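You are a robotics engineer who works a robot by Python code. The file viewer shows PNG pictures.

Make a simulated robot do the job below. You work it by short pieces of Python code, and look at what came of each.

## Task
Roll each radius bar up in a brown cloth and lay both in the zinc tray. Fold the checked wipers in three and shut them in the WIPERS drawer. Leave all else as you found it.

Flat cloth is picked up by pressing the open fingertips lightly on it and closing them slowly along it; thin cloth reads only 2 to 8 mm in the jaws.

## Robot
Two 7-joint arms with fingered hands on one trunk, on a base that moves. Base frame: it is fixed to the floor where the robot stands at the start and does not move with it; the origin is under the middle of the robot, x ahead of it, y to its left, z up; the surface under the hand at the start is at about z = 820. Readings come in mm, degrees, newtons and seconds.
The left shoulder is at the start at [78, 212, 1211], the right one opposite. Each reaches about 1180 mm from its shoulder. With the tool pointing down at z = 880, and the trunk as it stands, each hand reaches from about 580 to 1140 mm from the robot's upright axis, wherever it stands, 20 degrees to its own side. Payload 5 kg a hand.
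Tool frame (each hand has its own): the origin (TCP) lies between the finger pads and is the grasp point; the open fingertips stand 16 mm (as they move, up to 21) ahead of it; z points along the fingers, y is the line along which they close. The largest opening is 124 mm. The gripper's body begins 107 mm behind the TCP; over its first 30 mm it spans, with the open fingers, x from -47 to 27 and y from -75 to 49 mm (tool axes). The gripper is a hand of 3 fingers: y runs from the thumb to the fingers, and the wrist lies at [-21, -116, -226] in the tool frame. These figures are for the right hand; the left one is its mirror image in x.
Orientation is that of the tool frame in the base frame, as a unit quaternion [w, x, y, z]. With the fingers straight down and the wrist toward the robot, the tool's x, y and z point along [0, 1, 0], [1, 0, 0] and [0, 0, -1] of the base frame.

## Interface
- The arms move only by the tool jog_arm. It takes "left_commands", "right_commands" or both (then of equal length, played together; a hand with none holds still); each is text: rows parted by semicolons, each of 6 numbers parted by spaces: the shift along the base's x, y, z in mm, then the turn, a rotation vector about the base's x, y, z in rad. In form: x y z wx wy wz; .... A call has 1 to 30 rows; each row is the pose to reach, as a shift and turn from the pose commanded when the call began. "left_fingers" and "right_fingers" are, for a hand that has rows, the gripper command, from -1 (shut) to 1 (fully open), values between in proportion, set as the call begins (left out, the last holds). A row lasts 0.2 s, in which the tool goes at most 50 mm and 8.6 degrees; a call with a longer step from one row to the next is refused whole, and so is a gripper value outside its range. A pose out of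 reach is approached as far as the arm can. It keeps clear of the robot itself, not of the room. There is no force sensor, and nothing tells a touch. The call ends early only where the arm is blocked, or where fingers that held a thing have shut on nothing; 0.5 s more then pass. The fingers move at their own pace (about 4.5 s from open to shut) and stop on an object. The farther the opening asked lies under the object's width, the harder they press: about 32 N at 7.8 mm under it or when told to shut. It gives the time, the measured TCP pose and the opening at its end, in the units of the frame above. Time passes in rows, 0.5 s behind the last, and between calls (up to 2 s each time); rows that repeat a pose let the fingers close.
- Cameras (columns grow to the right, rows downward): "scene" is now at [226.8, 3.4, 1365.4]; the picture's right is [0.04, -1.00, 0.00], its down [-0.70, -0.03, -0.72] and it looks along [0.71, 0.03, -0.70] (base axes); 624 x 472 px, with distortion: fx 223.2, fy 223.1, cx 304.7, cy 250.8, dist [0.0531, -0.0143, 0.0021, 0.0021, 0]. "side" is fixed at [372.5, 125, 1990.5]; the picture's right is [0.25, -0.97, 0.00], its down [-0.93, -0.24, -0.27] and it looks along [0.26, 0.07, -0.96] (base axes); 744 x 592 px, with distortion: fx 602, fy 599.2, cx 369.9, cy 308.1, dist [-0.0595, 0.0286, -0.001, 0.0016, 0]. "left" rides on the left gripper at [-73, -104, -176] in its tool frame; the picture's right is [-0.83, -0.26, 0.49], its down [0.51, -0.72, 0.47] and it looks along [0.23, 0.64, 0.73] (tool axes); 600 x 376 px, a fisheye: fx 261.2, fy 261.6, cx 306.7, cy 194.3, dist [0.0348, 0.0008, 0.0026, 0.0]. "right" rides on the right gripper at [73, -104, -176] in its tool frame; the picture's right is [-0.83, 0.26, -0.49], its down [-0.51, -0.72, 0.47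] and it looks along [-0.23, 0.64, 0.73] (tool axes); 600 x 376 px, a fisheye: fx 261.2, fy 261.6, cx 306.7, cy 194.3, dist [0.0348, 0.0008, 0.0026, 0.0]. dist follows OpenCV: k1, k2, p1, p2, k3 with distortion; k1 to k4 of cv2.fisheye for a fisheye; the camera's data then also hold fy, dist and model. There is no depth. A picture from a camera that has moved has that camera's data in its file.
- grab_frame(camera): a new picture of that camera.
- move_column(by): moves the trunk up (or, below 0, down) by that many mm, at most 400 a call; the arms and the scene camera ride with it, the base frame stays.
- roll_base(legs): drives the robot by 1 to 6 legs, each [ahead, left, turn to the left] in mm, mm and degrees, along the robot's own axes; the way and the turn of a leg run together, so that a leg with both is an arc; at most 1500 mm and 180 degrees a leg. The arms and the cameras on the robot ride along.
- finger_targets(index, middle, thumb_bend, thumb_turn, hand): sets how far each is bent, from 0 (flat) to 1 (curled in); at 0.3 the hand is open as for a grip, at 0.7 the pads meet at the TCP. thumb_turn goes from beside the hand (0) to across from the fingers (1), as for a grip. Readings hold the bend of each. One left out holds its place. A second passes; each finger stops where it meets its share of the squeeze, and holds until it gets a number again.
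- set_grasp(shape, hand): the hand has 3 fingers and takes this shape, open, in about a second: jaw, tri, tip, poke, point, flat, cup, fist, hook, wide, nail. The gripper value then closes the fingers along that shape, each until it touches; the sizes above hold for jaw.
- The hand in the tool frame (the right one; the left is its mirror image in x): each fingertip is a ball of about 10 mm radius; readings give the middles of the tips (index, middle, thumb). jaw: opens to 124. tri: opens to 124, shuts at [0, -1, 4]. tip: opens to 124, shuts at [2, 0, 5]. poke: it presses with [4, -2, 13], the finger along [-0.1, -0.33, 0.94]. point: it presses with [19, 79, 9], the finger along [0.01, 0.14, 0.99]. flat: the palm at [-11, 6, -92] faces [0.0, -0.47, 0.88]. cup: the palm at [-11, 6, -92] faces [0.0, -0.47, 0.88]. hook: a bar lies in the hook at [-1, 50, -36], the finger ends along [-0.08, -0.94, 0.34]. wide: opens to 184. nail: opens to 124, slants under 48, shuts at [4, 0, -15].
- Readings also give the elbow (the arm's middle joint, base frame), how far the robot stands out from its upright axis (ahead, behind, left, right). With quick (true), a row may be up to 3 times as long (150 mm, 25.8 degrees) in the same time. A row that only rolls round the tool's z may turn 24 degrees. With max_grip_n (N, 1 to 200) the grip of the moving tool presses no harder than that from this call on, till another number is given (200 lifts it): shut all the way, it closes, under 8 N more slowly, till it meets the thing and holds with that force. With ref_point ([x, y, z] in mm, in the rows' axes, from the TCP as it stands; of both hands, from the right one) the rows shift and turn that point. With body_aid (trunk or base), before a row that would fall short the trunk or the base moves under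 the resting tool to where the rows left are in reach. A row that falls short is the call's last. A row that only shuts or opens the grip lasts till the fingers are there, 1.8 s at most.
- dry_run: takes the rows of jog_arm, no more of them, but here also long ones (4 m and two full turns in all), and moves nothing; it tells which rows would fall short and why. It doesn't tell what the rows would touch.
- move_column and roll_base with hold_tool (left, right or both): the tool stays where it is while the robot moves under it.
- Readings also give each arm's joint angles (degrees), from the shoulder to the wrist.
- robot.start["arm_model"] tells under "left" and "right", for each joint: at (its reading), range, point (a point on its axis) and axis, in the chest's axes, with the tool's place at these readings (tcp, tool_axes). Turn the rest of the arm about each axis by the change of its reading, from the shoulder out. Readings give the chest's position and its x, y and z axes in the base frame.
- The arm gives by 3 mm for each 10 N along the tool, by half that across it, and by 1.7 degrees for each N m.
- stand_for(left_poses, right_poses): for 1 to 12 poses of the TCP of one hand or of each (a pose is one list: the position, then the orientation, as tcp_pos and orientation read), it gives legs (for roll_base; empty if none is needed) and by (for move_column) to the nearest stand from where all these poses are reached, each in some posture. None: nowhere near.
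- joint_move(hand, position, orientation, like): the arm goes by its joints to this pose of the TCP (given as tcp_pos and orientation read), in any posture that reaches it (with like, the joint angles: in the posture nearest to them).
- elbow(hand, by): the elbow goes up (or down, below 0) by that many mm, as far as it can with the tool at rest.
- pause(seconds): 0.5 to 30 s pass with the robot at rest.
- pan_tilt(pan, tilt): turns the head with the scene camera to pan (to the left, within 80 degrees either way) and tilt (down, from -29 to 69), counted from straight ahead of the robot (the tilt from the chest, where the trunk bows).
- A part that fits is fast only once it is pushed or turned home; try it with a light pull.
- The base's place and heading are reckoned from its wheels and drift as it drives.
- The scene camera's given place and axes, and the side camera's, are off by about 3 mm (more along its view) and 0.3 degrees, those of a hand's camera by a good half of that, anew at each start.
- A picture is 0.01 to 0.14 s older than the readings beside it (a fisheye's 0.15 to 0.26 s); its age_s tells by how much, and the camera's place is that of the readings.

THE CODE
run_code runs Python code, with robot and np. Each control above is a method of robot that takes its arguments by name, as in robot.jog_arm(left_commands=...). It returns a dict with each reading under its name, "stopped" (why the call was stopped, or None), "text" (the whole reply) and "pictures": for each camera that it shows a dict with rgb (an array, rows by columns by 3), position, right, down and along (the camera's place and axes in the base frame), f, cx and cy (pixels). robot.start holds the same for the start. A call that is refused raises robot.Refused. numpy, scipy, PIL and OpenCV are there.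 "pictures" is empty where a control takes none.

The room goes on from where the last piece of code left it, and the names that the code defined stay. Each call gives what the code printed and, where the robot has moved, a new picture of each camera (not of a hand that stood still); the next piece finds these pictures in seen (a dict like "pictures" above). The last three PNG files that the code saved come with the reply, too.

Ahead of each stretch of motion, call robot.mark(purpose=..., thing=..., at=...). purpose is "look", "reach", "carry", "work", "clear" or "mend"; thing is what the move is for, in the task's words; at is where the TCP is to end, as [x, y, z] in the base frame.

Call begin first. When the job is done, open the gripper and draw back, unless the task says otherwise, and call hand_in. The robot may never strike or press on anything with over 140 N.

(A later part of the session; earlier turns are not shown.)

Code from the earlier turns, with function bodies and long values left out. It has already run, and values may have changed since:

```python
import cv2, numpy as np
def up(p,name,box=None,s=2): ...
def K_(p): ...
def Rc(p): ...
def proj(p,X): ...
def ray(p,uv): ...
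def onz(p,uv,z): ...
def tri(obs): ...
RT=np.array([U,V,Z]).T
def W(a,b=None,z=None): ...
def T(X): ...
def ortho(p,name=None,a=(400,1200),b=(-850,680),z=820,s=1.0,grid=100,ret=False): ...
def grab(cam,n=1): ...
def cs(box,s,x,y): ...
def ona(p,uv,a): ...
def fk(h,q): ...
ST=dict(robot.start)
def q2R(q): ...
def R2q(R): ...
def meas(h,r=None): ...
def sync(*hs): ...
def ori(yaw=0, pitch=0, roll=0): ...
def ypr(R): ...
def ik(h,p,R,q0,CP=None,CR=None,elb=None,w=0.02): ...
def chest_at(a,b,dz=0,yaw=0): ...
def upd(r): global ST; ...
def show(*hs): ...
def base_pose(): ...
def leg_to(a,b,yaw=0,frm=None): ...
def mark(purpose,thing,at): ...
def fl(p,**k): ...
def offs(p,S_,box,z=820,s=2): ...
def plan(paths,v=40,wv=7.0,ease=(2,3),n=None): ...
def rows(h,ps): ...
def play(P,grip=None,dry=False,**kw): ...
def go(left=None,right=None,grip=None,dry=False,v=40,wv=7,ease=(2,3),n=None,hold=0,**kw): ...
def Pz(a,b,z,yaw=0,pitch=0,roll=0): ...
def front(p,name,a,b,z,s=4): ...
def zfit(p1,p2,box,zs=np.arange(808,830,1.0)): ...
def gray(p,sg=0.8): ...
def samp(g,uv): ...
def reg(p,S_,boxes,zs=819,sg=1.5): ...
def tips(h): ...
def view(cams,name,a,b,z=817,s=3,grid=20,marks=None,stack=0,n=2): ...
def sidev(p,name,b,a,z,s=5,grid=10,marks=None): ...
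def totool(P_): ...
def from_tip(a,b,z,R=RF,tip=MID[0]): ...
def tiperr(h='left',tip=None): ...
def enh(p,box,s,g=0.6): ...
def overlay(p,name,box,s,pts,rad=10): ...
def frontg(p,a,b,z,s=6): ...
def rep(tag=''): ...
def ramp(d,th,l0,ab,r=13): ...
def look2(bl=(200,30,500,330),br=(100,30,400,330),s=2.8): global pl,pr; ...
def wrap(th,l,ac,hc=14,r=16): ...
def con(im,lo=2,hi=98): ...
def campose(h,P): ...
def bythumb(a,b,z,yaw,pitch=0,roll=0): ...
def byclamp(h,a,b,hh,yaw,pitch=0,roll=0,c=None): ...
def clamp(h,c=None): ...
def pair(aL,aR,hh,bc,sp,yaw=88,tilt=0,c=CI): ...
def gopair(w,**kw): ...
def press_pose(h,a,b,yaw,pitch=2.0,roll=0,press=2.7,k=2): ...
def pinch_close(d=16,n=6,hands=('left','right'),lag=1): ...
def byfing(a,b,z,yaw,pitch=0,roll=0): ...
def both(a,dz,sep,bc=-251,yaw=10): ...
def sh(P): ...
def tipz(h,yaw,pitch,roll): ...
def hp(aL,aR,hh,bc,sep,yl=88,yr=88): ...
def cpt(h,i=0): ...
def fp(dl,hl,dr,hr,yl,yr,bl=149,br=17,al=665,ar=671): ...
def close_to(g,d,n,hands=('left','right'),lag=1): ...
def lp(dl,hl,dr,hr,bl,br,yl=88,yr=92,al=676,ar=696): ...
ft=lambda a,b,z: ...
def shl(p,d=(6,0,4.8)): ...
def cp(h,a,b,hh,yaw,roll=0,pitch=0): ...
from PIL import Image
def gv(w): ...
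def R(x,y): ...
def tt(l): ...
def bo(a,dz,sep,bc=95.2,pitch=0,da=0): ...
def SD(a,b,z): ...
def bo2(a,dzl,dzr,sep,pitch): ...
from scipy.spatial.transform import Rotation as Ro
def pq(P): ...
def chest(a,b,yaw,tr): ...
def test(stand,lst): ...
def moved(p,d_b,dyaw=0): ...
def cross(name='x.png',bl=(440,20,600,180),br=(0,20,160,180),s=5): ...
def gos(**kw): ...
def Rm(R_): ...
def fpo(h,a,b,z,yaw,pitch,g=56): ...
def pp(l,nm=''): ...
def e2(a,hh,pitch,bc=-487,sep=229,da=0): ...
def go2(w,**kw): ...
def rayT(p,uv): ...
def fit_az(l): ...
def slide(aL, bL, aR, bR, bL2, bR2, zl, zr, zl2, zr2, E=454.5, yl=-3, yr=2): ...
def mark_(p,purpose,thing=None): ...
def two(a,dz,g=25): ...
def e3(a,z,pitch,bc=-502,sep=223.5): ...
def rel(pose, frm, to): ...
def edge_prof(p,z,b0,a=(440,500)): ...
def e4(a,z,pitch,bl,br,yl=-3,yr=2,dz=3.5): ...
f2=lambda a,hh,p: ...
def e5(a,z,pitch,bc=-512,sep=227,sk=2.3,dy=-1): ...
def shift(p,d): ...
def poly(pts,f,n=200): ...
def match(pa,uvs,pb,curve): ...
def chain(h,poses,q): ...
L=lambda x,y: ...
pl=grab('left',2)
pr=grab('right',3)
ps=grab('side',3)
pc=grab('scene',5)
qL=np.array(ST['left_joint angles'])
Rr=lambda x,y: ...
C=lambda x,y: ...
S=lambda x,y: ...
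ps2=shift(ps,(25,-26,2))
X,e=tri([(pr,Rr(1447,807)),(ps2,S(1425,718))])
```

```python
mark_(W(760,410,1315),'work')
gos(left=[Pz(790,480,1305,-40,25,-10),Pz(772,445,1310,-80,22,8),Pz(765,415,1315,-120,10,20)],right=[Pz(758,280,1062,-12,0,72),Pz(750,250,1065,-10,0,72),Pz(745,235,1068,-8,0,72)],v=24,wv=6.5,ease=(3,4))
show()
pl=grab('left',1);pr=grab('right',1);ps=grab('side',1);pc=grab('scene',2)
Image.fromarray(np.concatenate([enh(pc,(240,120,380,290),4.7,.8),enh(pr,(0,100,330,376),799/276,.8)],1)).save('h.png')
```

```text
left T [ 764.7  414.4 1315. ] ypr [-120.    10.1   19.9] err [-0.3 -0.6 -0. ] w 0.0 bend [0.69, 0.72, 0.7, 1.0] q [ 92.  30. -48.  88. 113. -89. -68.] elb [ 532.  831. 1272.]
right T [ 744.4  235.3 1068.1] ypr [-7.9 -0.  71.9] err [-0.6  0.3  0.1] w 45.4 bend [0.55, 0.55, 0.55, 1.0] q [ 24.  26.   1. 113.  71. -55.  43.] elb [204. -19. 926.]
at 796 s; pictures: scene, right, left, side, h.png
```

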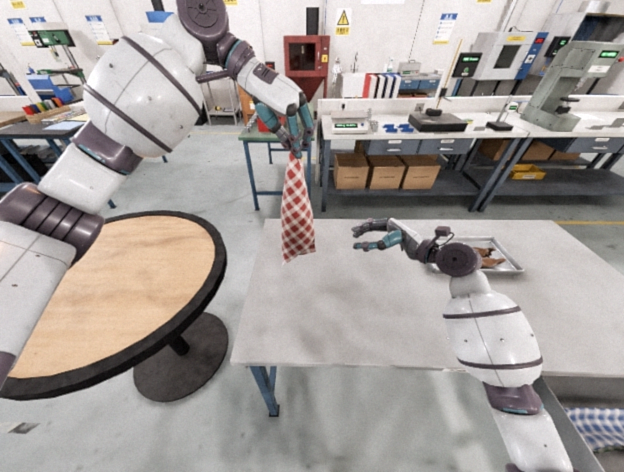

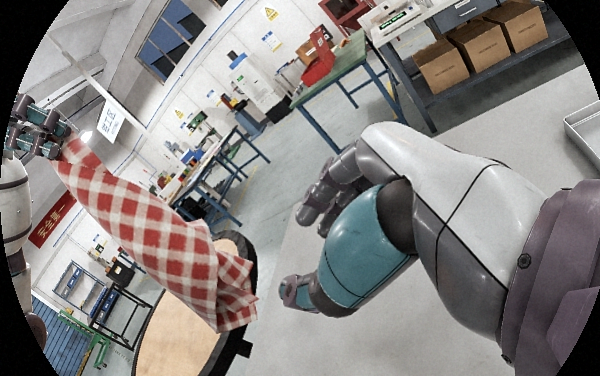

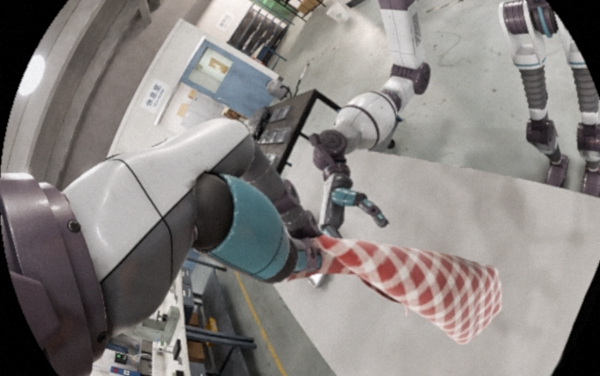

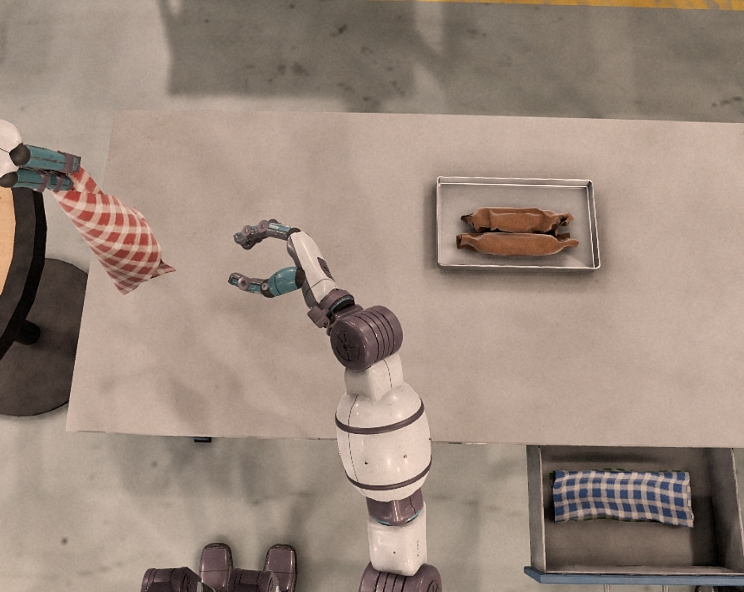

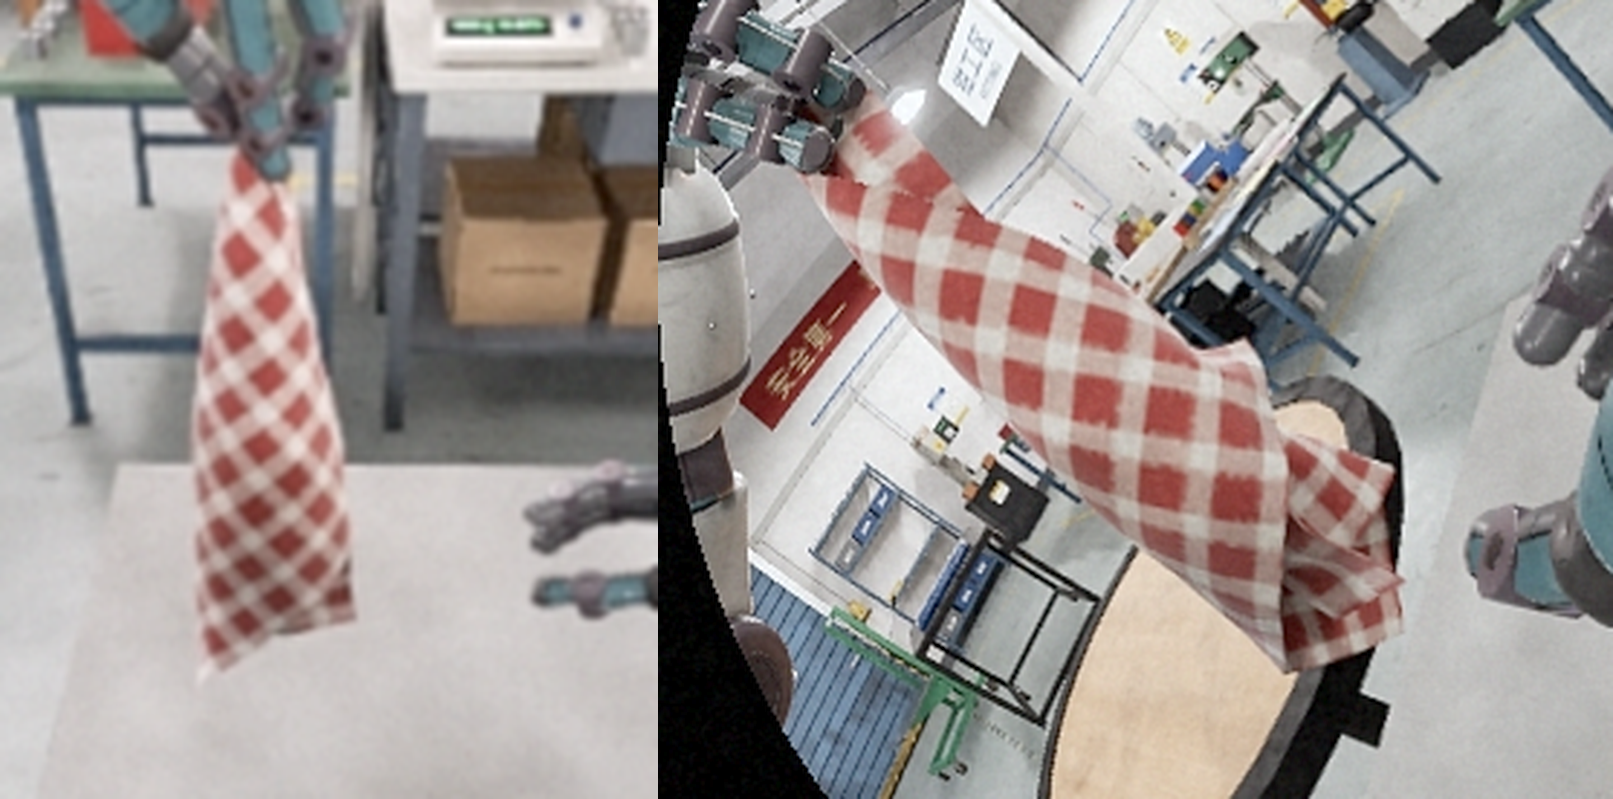

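```python
pl=grab('left',3);pr=grab('right',4);ps=grab('side',4);pc=grab('scene',5)
Image.fromarray(np.concatenate([enh(pr,(150,205,275,345),6.5,.8),enh(ps,(100,215,190,306),10,.8)],1)).save('h.png')
Image.fromarray(np.concatenate([enh(pc,(272,200,327,270),11,.8),enh(pl,(300,220,520,360),5.5,.8)],1)).save('s.png')
```

```text
at 796 s; pictures: h.png, s.png
```

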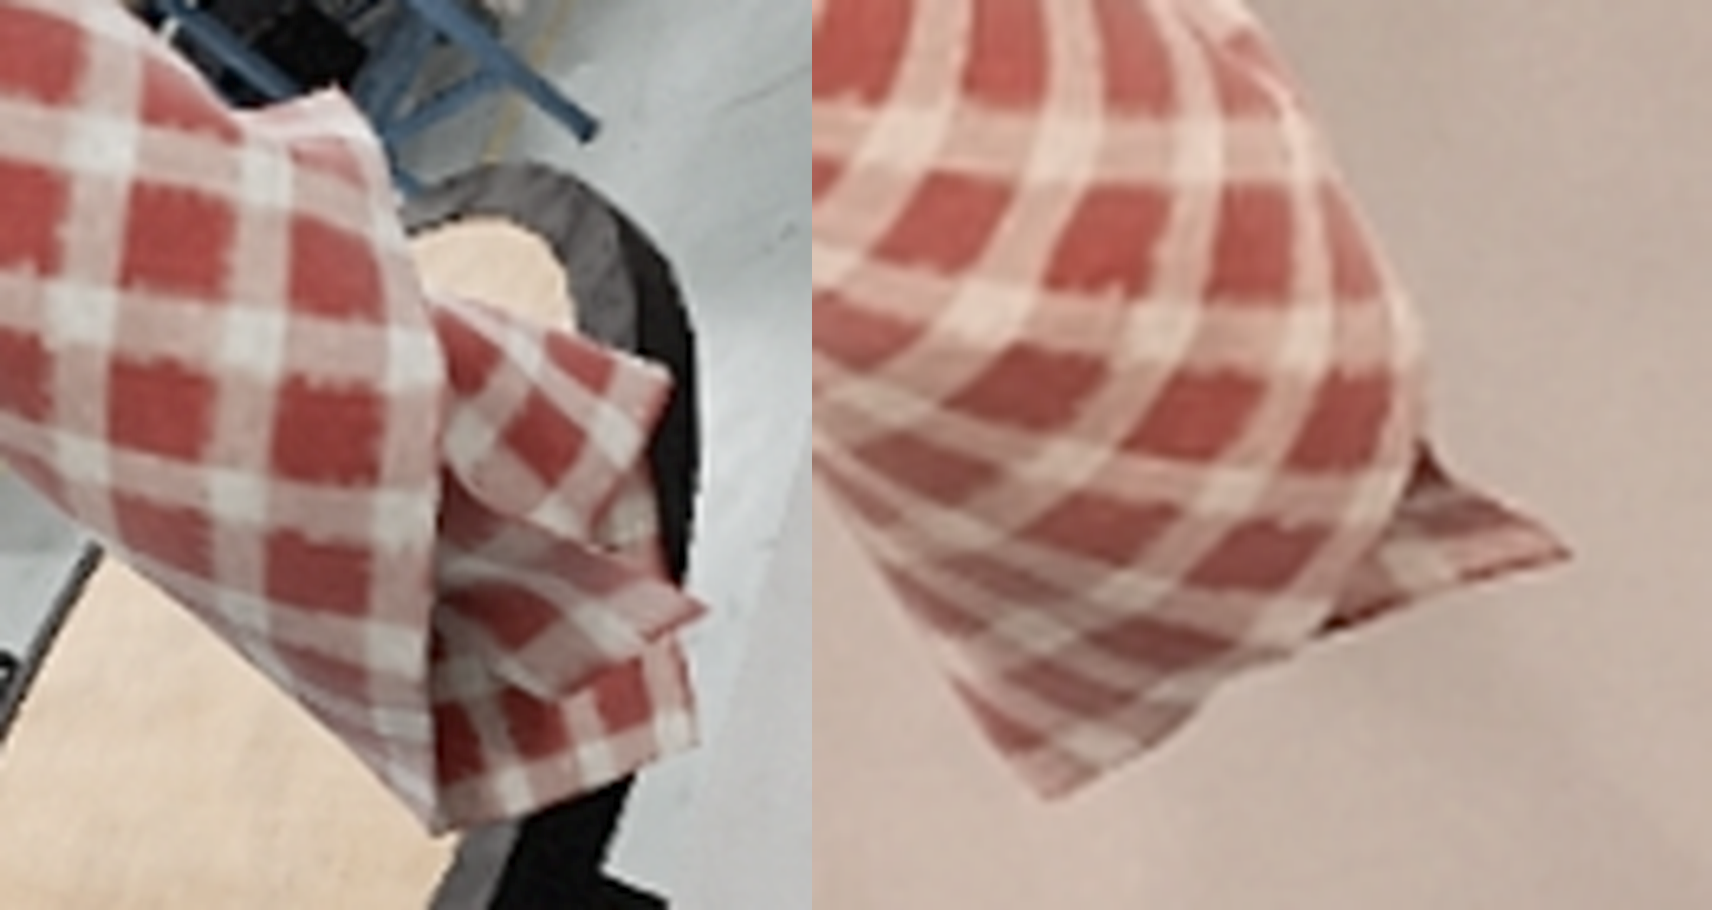

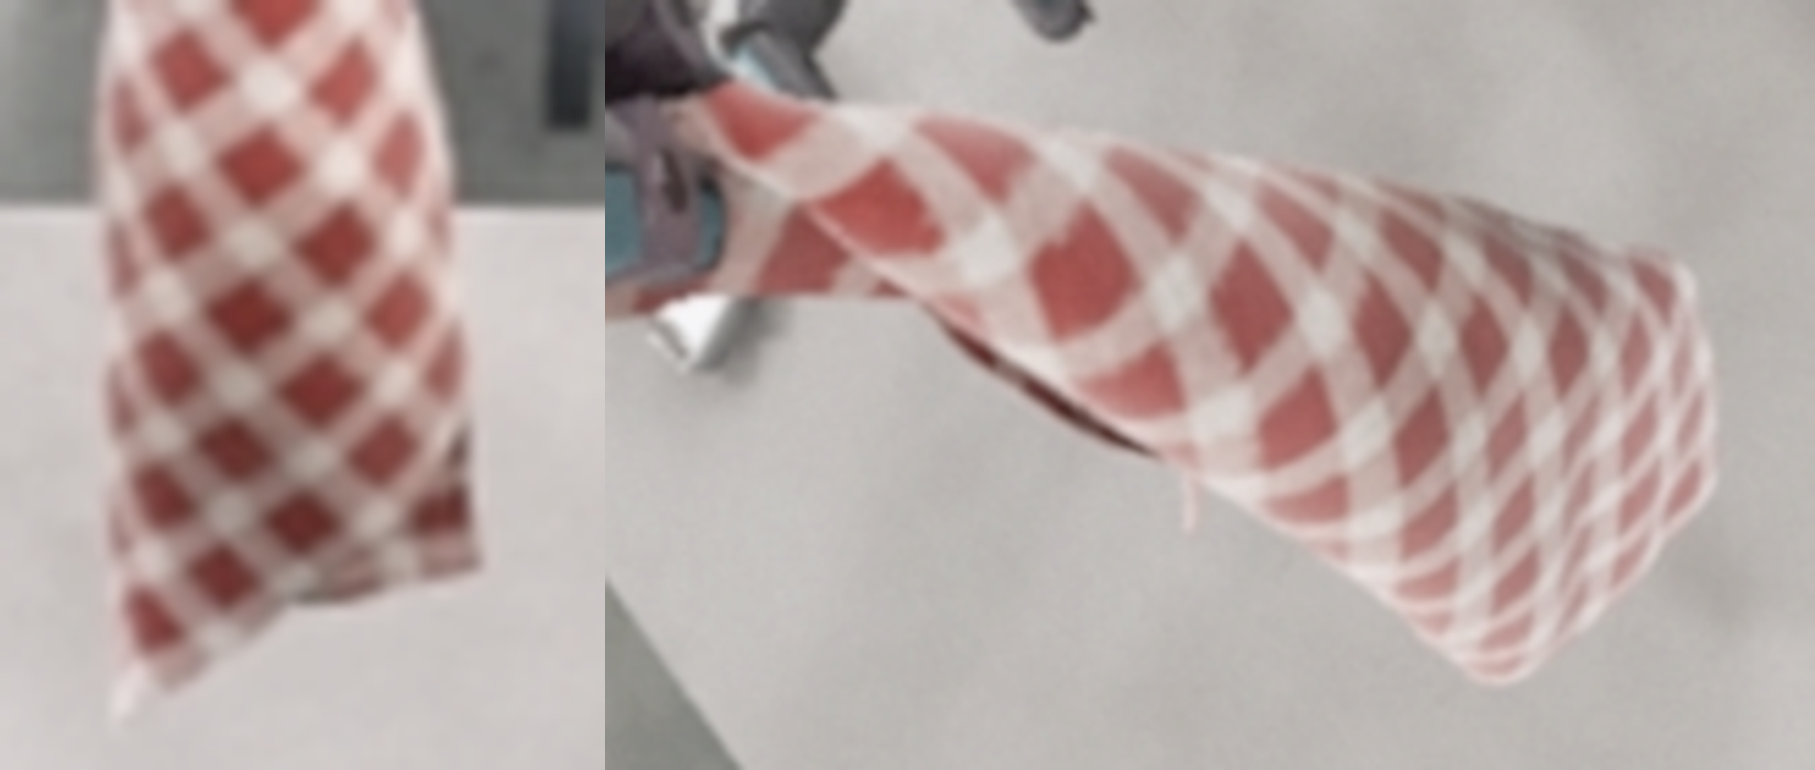

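```python
Rr=lambda x,y:(150+x/6.5-.42,205+y/6.5-.42); S=lambda x,y:(100+(x-812)/10-.45,215+y/10-.45); C=lambda x,y:(272+x/11-.45,200+y/11-.45); L=lambda x,y:(300+(x-605)/5.5-.41,220+y/5.5-.41)
ps2=shift(ps,(25,-26,2)); pl2=shift(pl,(3,0,4))
def tr_(nm,*o):
    X,e=tri(list(o)); print(nm,T(X).round(1),np.array(e).round(1).tolist()); return T(X)
tr_('CA',(pr,Rr(710,608)),(ps2,S(1575,553))); tr_('CA',(pr,Rr(710,608)),(pc,C(484,570)))
tr_('CAw',(pr,Rr(612,622)),(ps2,S(1420,560)))
tr_('CAfold',(pr,Rr(552,702)),(ps2,S(1315,632)))
tr_('CB',(pr,Rr(335,88)),(pl2,L(1188,532)))
tr_('front tip',(pr,Rr(438,835)),(ps2,S(1050,800)))
for nm,uv in (('C4',Rr(700,745)),('fold',Rr(670,375))):
    print(nm,[T(pr['position']+ray(pr,uv)[0]*d).round().tolist() for d in (380,410,440,470)])
```

```text
CA [ 743.2  355.4 1016.8] [[0.4, -1.5], [-0.4, 1.0]]
CA [ 743.7  361.6 1011.9] [[0.2, 0.5], [-0.0, -0.2]]
CAw [ 740.8  380.7 1020.6] [[0.2, -0.9], [-0.2, 0.6]]
CAfold [ 727.5  398.8 1017.3] [[0.3, -1.5], [-0.3, 1.2]]
CB [ 818.4  406.9 1111.1] [[-0.2, 0.9], [-0.8, 0.4]]
front tip [ 701.4  445.8 1006.1] [[0.0, -0.0], [-0.0, 0.0]]
C4 [[733.0, 400.0, 978.0], [742.0, 423.0, 962.0], [750.0, 446.0, 945.0], [759.0, 469.0, 928.0]]
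fold [[802.0, 392.0, 1019.0], [816.0, 414.0, 1006.0], [831.0, 437.0, 992.0], [845.0, 459.0, 978.0]]
at 796 s; pictures: none, as the robot has not moved
```

```python
X0=np.array([818.4,406.9,1111.1])
for nm,d in (('-a',(-20,0,0)),('-b',(0,-20,0)),('up',(0,0,20))):
    print(nm,'left',((proj(pl2,W(*(X0+d)))-proj(pl2,W(*X0)))[0]*5.5).round(),'right',((proj(pr,W(*(X0+d)))-proj(pr,W(*X0)))[0]*6.5).round())
print(T(pl['position']),T(pr['position']))
qL=np.array(ST['left_joint angles']);qR=np.array(ST['right_joint angles'])
chain('right',[(745,300,1050,-5,0,80),(743,385,1035,-5,0,85),(743,385,1035,0,0,100),(745,300,1120,0,0,45),(750,220,1180,0,0,0),(600,220,1130,0,0,0),(830,220,865,0,-15,0)],qR)
chain('left',[(765,440,1260,-90,35,10),(750,480,1180,-55,55,0),(600,480,1130,-55,55,0),(830,480,870,-55,55,0)],qL)
```

```text
-a left [ 38. -68.] right [-40.  72.]
-b left [-53. -39.] right [ 47. -32.]
up left [-43.  -5.] right [-73. -58.]
[ 725.6  591.7 1436.7] [ 620.4  105.9 1191.8]
right (745, 300, 1050, -5, 0, 80) e 0.0 [23, 20, -3, 110, 75, -51, 38] elb [202.  33. 902.] wr [ 610.   85. 1068.]
right (743, 385, 1035, -5, 0, 85) e 0.0 [22, 12, -8, 109, 71, -46, 37] elb [197.  97. 883.] wr [ 608.  170. 1033.]
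right (743, 385, 1035, 0, 0, 100) e 0.0 [22, 5, -2, 101, 91, -50, 22] elb [196. 153. 875.] wr [627. 167. 975.]
right (745, 300, 1120, 0, 0, 45) e 0.0 [41, 24, -9, 118, 52, -82, 48] elb [326.  -2. 967.] wr [ 629.  125. 1264.]
right (750, 220, 1180, 0, 0, 0) e 0.0 [65, 33, -28, 118, 38, -110, 39] elb [ 434.  -55. 1102.] wr [ 634.  199. 1405.]
right (600, 220, 1130, 0, 0, 0) e 0.0 [51, 38, -24, 140, 39, -115, 49] elb [ 351.  -97. 1053.] wr [ 484.  199. 1355.]
right (830, 220, 865, 0, -15, 0) e 0.0 [53, 27, -36, 88, 31, -87, 30] elb [ 395.   -6. 1019.] wr [ 777.  199. 1113.]
left (765, 440, 1260, -90, 35, 10) e 0.0 [74, 40, -40, 98, 116, -64, -53] elb [ 454.  901. 1173.] wr [ 766.  664. 1380.]
left (750, 480, 1180, -55, 55, 0) e 0.0 [46, 51, -32, 118, 94, -19, -30] elb [ 301.  975. 1090.] wr [ 624.  698. 1214.]
left (600, 480, 1130, -55, 55, 0) e 0.0 [43, 71, -51, 136, 108, 6, -44] elb [ 219. 1059. 1197.] wr [ 474.  698. 1164.]
left (830, 480, 870, -55, 55, 0) e 0.0 [74, 46, -99, 81, 52, 36, 15] elb [ 419.  929. 1154.] wr [704. 698. 905.]
at 796 s; pictures: none, as the robot has not moved
```

```python
whiteR=poly([(340,90),(385,170),(415,260),(440,350),(443,440),(436,550),(432,660),(436,830)],Rr)
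print('outer white hem'); _=match(ps2,[S(*p) for p in [(1412,320),(1426,385),(1412,460),(1385,525),(1335,605),(1240,670),(1150,745)]],pr,whiteR)
hemA=poly([(710,608),(620,562),(540,525),(480,495),(443,462)],Rr)
print('hem A'); _=match(ps2,[S(*p) for p in [(1570,550),(1520,518),(1470,490),(1440,465),(1422,440)]],pr,hemA)
hemT=poly([(710,610),(650,640),(600,672),(552,702)],Rr)
print('thin hem'); _=match(ps2,[S(*p) for p in [(1520,570),(1460,585),(1390,610),(1320,632)]],pr,hemT)
```

```text
outer white hem
[159.6 246.6] [ 761.3  362.1 1085.9] 0.0
[161. 253.] [ 751.6  360.1 1081.4] 0.1
[159.6 260.6] [ 741.1  363.4 1074.7] 0.2
[156.9 267. ] [ 732.   369.1 1067.9] 0.0
[151.9 275. ] [ 721.4  379.9 1057.2] 0.1
[142.4 281.6] [ 715.   400.9 1041.4] 0.2
[133.4 289. ] [ 706.5  421.8 1024.2] 0.0
hem A
[175.4 269.6] [ 732.2  341.9 1056.5] 0.0
[170.4 266.4] [ 731.2  344.2 1075.3] 0.0
[165.4 263.6] [ 736.1  353.2 1074.6] 0.0
[162.4 261. ] [ 739.3  358.  1076.7] 0.5
[160.6 258.6] [ 743.   362.6 1074.6] 3.1
thin hem
[170.4 271.6] [ 743.8  366.3 1011.2] 0.0
[164.4 273. ] [ 740.5  376.3 1011.8] 0.0
[157.4 275.6] [ 735.4  387.7 1012.5] 0.0
[150.4 277.8] [ 731.3  399.7 1012. ] 0.0
at 796 s; pictures: none, as the robot has not moved
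```

```python
mark_(W(743,377,1034),'reach')
gos(right=[Pz(742,290,1042,-6,0,84),Pz(742,335,1035,-5,0,88)],grip={'right':30},v=18,wv=6,ease=(2,3))
show('right')
pr=grab('right',4);ps=grab('side',4);pc=grab('scene',5)
Image.fromarray(np.concatenate([enh(pr,(190,180,350,340),5,.8),enh(ps,(120,225,200,305),10,.8)],1)).save('h.png')
Image.fromarray(enh(pc,(280,215,360,275),11,.8)).save('s.png')
```

```text
right T [ 742.   335.1 1035. ] ypr [-0.9  4.2 88. ] err [-0.   0.1  0. ] w 29.4 bend [0.6, 0.61, 0.6, 1.0] q [ 21.  14.  -4. 108.  80. -46.  32.] elb [187.  75. 886.]
at 798 s; pictures: scene, right, side, h.png, s.png
```

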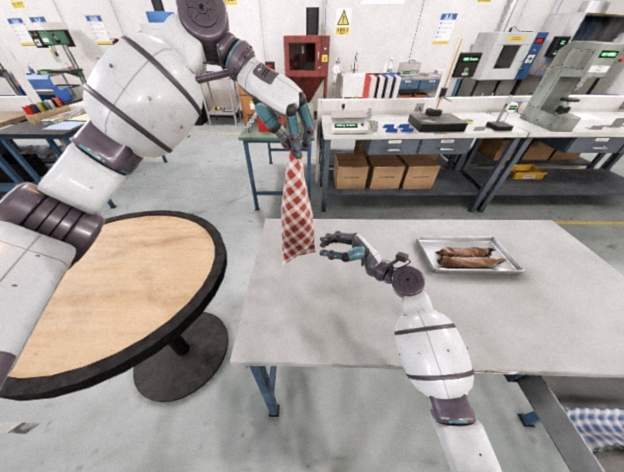

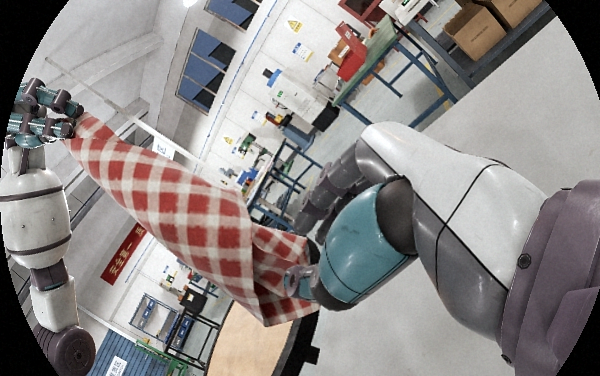

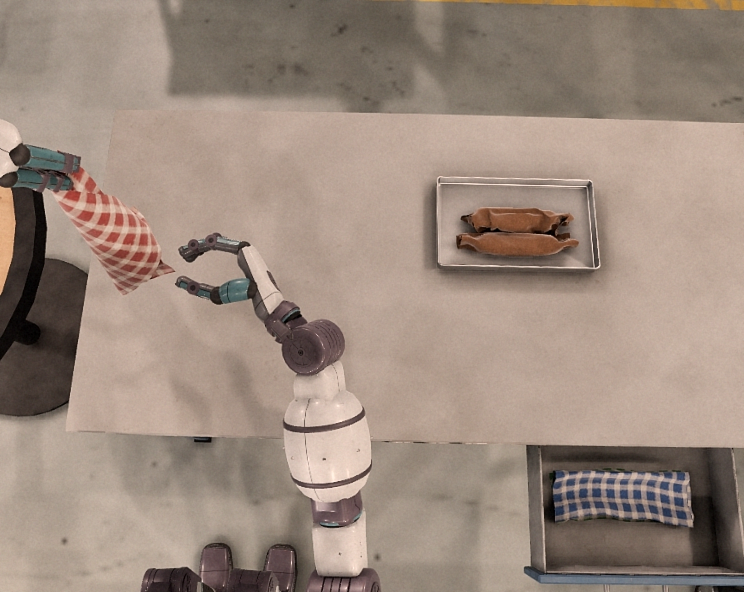

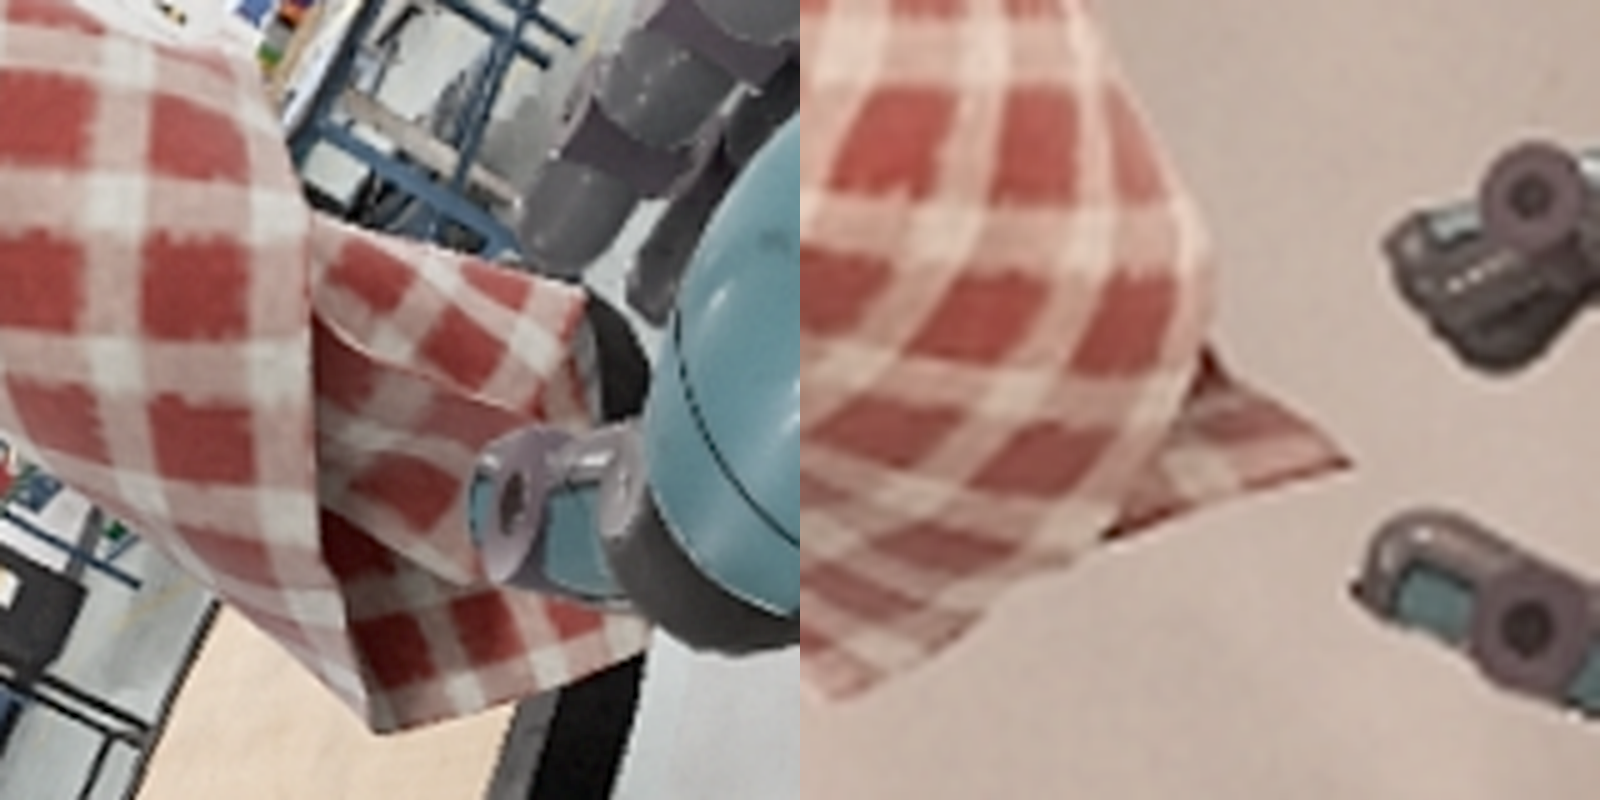

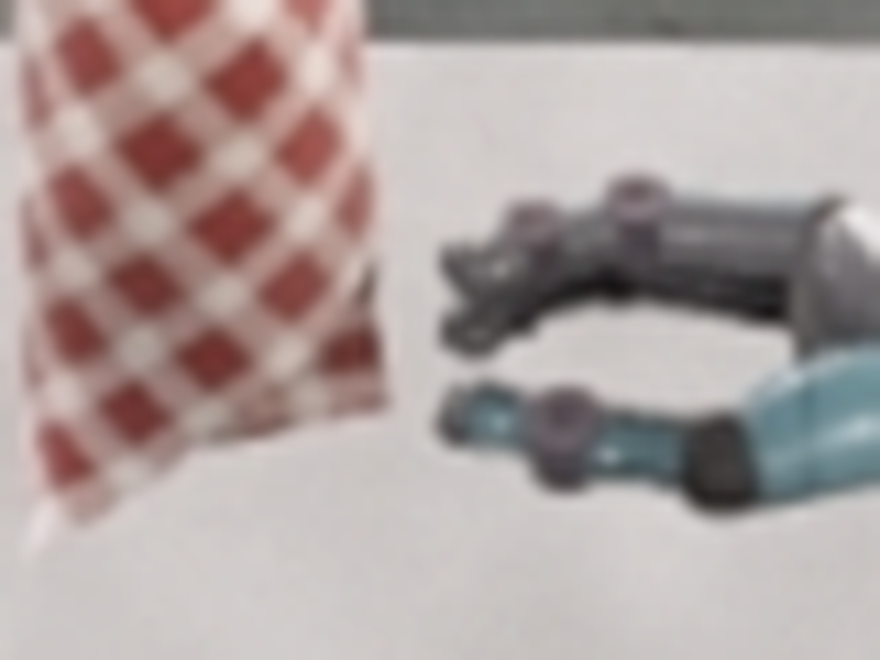

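```python
G3=Pz(746,376,1032,-5,0,88)
gos(right=[G3],v=12,ease=(2,2))
pr0=grab('right',2)
gos(right=[G3],grip={'right':-1},n=5,hold=1,ease=(1,1))
mark_(W(750,225,1190),'work')
gos(right=[Pz(746,315,1062,-4,0,76)],v=18,ease=(2,2))
show('right')
pr=grab('right',2);ps=grab('side',2);pc=grab('scene',3)
Image.fromarray(np.concatenate([enh(pr0,(190,180,350,340),4,.8),enh(pr,(120,130,350,360),640/230,.8),enh(ps,(70,170,230,330),4,.8)],1)).save('h.png')
```

```text
right T [ 745.3  315.2 1062. ] ypr [-3.7  0.5 75.9] err [-0.7  0.2  0. ] w 0.0 bend [0.68, 0.73, 0.7, 1.0] q [ 26.  22.  -6. 112.  70. -52.  43.] elb [219.  17. 912.]
at 804 s; pictures: scene, right, side, h.png
```

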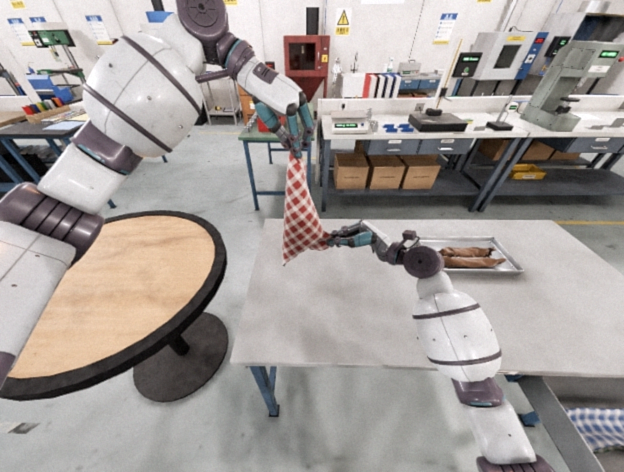

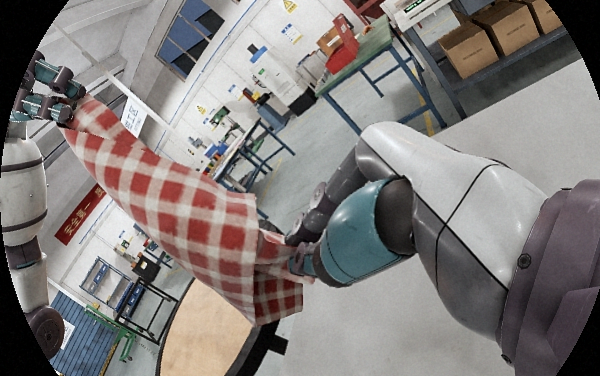

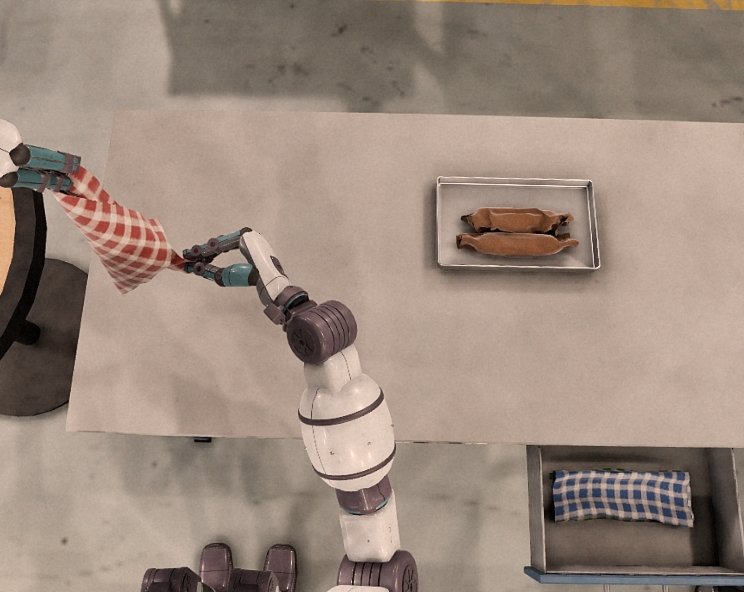

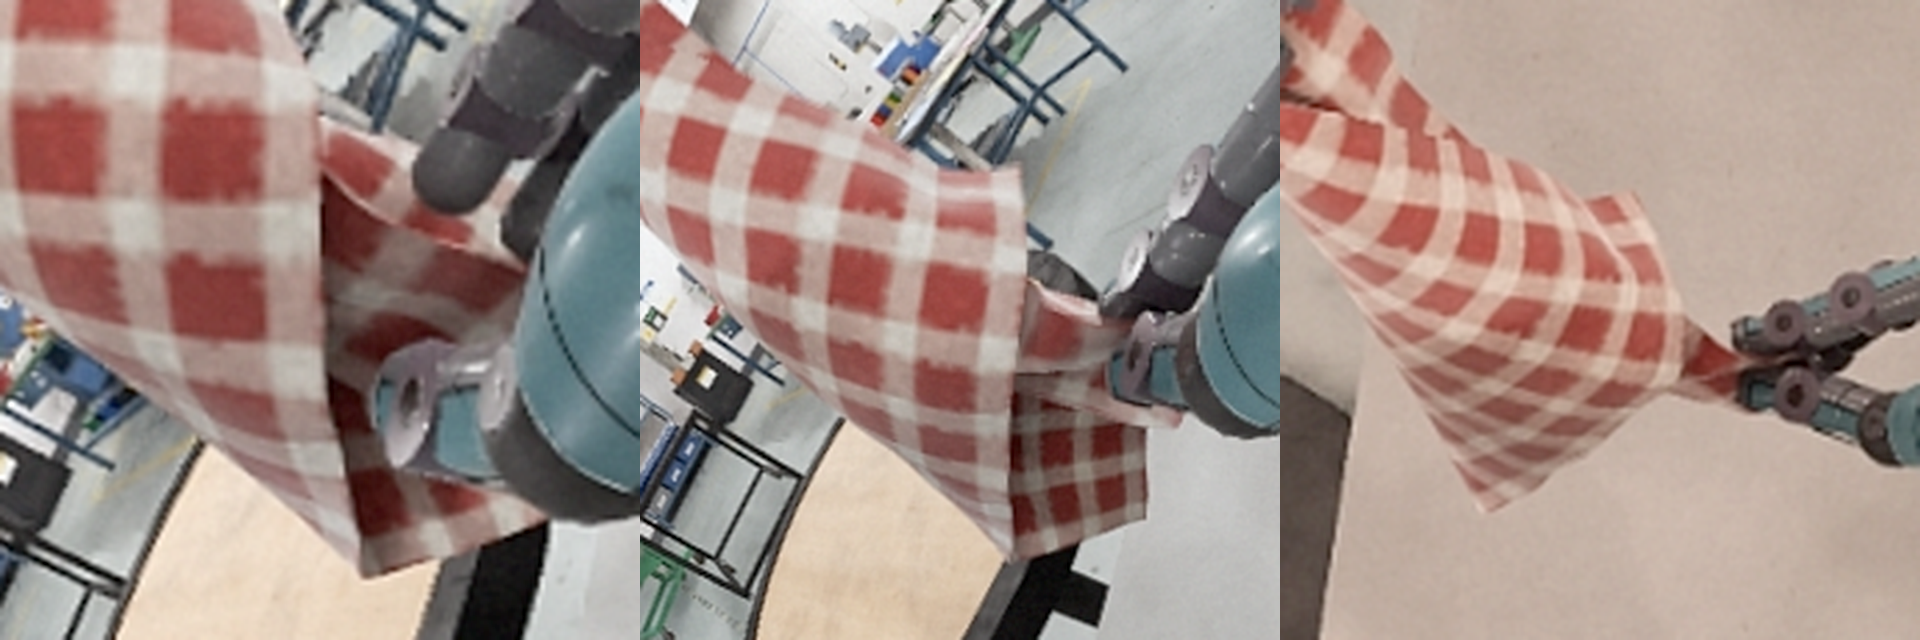

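```python
gos(left=[Pz(760,425,1295,-120,14,18),Pz(750,440,1255,-112,24,14)],right=[Pz(830,300,1100,10,0,62),Pz(865,245,1160,15,5,38)],v=20,wv=6,ease=(2,3))
show()
pl=grab('left',1);pr=grab('right',1);ps=grab('side',1);pc=grab('scene',2)
Image.fromarray(np.concatenate([enh(pc,(240,130,400,290),4.5,.8),enh(ps,(0,100,240,340),3,.8)],1)).save('h.png')
```

```text
left T [ 749.4  438.8 1255.2] ypr [-111.9   24.    13.9] err [-0.6 -1.2  0.2] w 0.0 bend [0.69, 0.72, 0.7, 1.0] q [ 82.  35. -44.  90. 120. -83. -66.] elb [ 496.  864. 1205.]
right T [ 864.4  246.  1159.4] ypr [15.   5.  37.8] err [-0.6  1.  -0.6] w 0.0 bend [0.68, 0.73, 0.7, 1.0] q [ 61.  32. -21.  94.  69. -75.  28.] elb [ 418.  -57. 1081.]
at 809 s; pictures: scene, right, left, side, h.png
```

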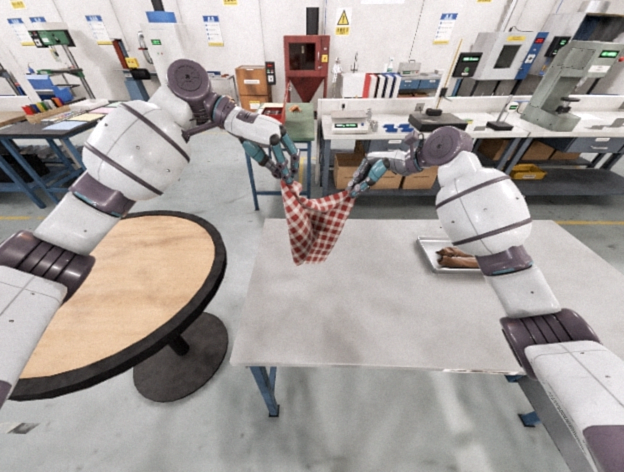

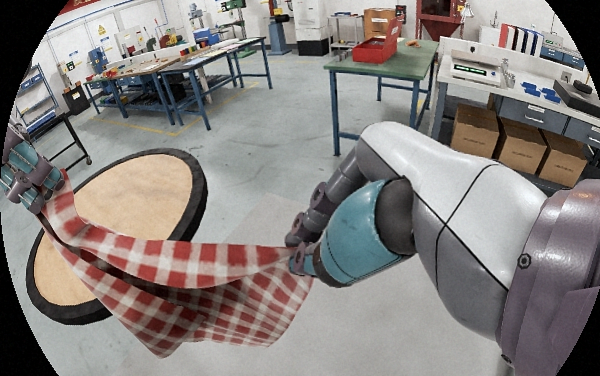

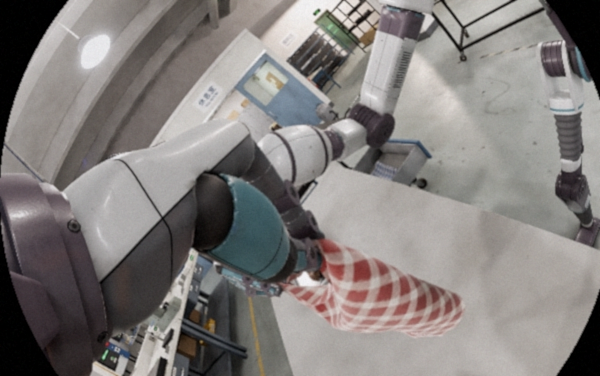

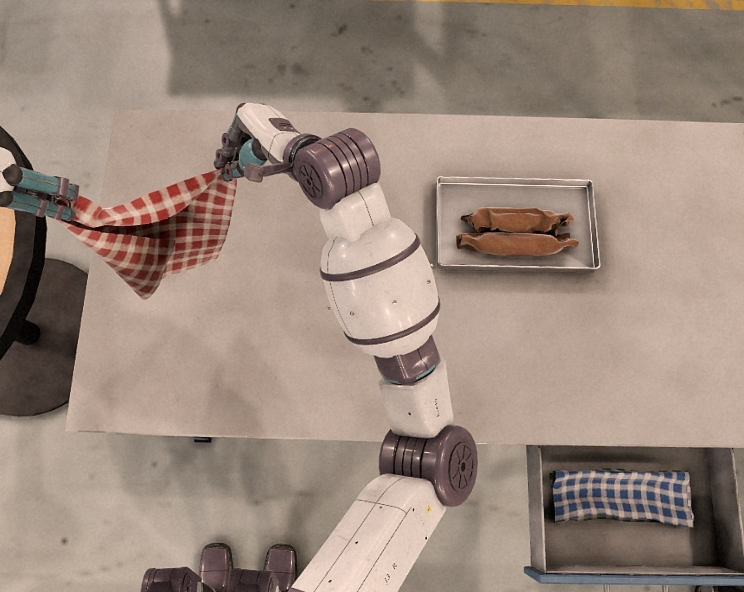

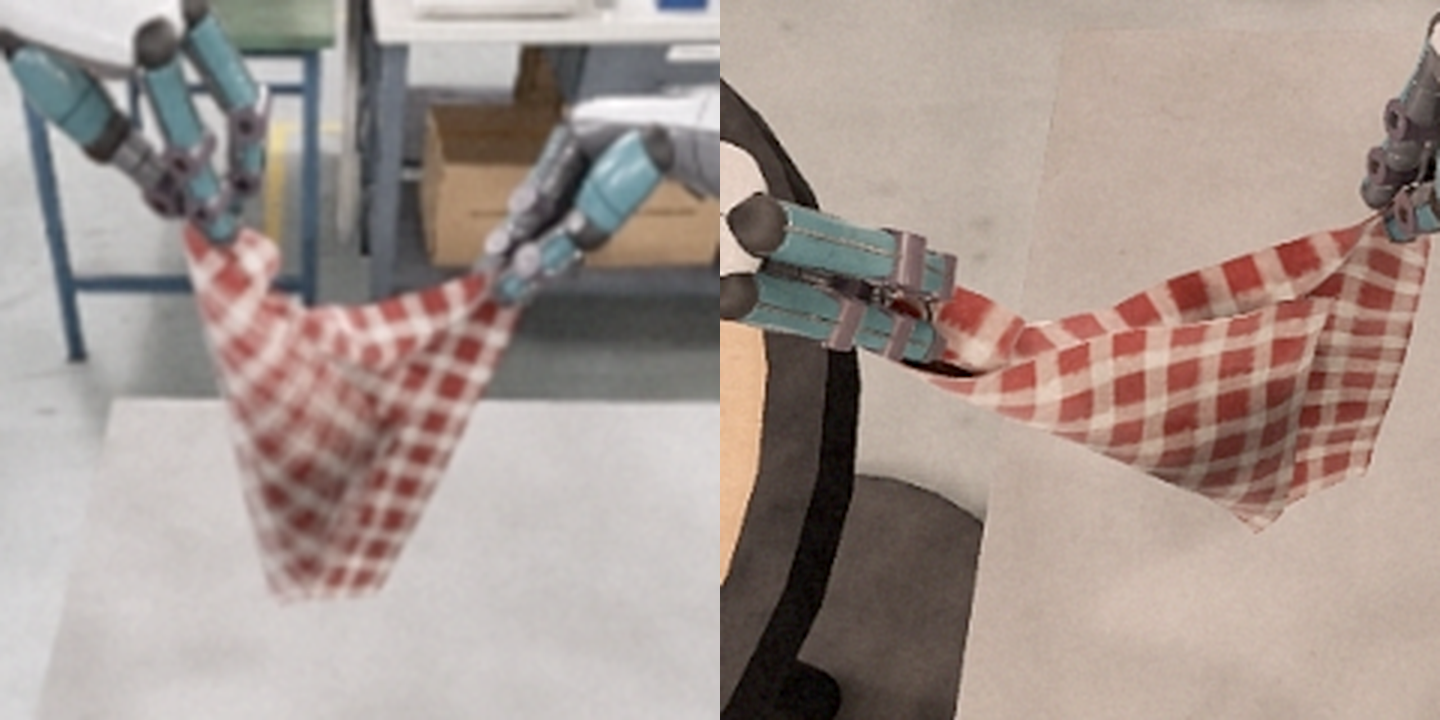

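```python
qL=np.array(ST['left_joint angles']);qR=np.array(ST['right_joint angles'])
def Lo(psi,yaw=-52,hem=0):
    Rb=RT.T@ori(yaw,90,0)
    return RT@Ro.from_euler('z',hem,degrees=True).as_matrix()@Ro.from_euler('y',-psi,degrees=True).as_matrix()@Rb
print((RT.T@Lo(30)).round(2))
for yw in (-52,-75,-95):
    q=qL
    for psi in (60,30,0,-15):
        q,e,pts=ik('left',W(770,490,1190),Lo(psi,yw),q); print(yw,psi,round(e,1),q.round().astype(int).tolist(),T(pts[3]).round(),T(pts[5]).round(), np.degrees(Ro.from_matrix(Lo(psi,yw)@ori(-112,24,14).T).magnitude()).round())
```

```text
[[ 0.7 -0.5  0.5]
 [ 0.6 -0.  -0.8]
 [ 0.4  0.9  0.3]]
-52 60 0.0 [45, 5, 2, 76, 145, -96, -144] [374. 657. 945.] [ 809.  681. 1026.] 96.0
-52 30 0.0 [34, 7, 1, 92, 144, -67, -122] [297. 675. 905.] [ 722.  681. 1029.] 85.0
-52 0 0.0 [28, 20, -7, 107, 142, -33, -98] [247. 771. 909.] [ 648.  681. 1074.] 82.0
-52 -15 0.0 [30, 33, -17, 113, 144, -14, -85] [249. 864. 956.] [ 622.  681. 1110.] 84.0
-75 60 0.0 [53, 15, -8, 72, 143, -101, -135] [421. 732. 997.] [ 851.  713. 1099.] 79.0
-75 30 0.0 [45, 18, -9, 82, 148, -80, -112] [368. 753. 962.] [ 795.  713. 1071.] 70.0
-75 0 0.0 [38, 24, -13, 93, 151, -55, -90] [316. 802. 951.] [ 732.  713. 1074.] 72.0
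-75 -15 0.0 [37, 30, -16, 99, 151, -42, -78] [298. 843. 964.] [ 704.  713. 1088.] 76.0
-95 60 0.0 [62, 20, -19, 67, 141, -109, -127] [ 465.  766. 1058.] [ 891.  713. 1167.] 67.0
-95 30 0.0 [56, 21, -19, 70, 151, -94, -105] [ 433.  776. 1026.] [ 863.  713. 1110.] 61.0
-95 0 0.0 [49, 25, -21, 79, 158, -74, -84] [384. 805. 997.] [ 811.  713. 1074.] 67.0
-95 -15 0.0 [46, 28, -22, 84, 161, -62, -74] [358. 827. 991.] [ 780.  713. 1068.] 74.0
at 809 s; pictures: none, as the robot has not moved
```

```python
mark_(W(770,495,1190),'work')
gos(left=[(W(755,465,1220),ori(-95,52,10)),(W(765,492,1190),Lo(15,-68))],right=[Pz(850,232,1178,10,5,22),Pz(815,222,1192,6,8,6)],v=16,wv=6,ease=(2,3))
show()
pl=grab('left',1);pr=grab('right',1);ps=grab('side',1);pc=grab('scene',1)
Image.fromarray(np.concatenate([enh(pc,(220,130,380,290),4.5,.8),enh(ps,(0,100,240,340),3,.8)],1)).save('h.png')
```

```text
left T [ 764.8  491.1 1190. ] ypr [-67.5  95.7  13.9] err [-0.2 -0.9  0. ] w 0.0 bend [0.69, 0.72, 0.7, 1.0] q [  36.   15.   -3.   92.  143.  -64. -100.] elb [312. 735. 925.]
right T [ 814.2  222.7 1191.9] ypr [5.8 7.8 6. ] err [-0.8  0.7 -0.1] w 0.0 bend [0.68, 0.73, 0.7, 1.0] q [ 68.  39. -33. 112.  44. -90.  39.] elb [ 426.  -94. 1136.]
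at 813 s; pictures: scene, right, left, side, h.png
```

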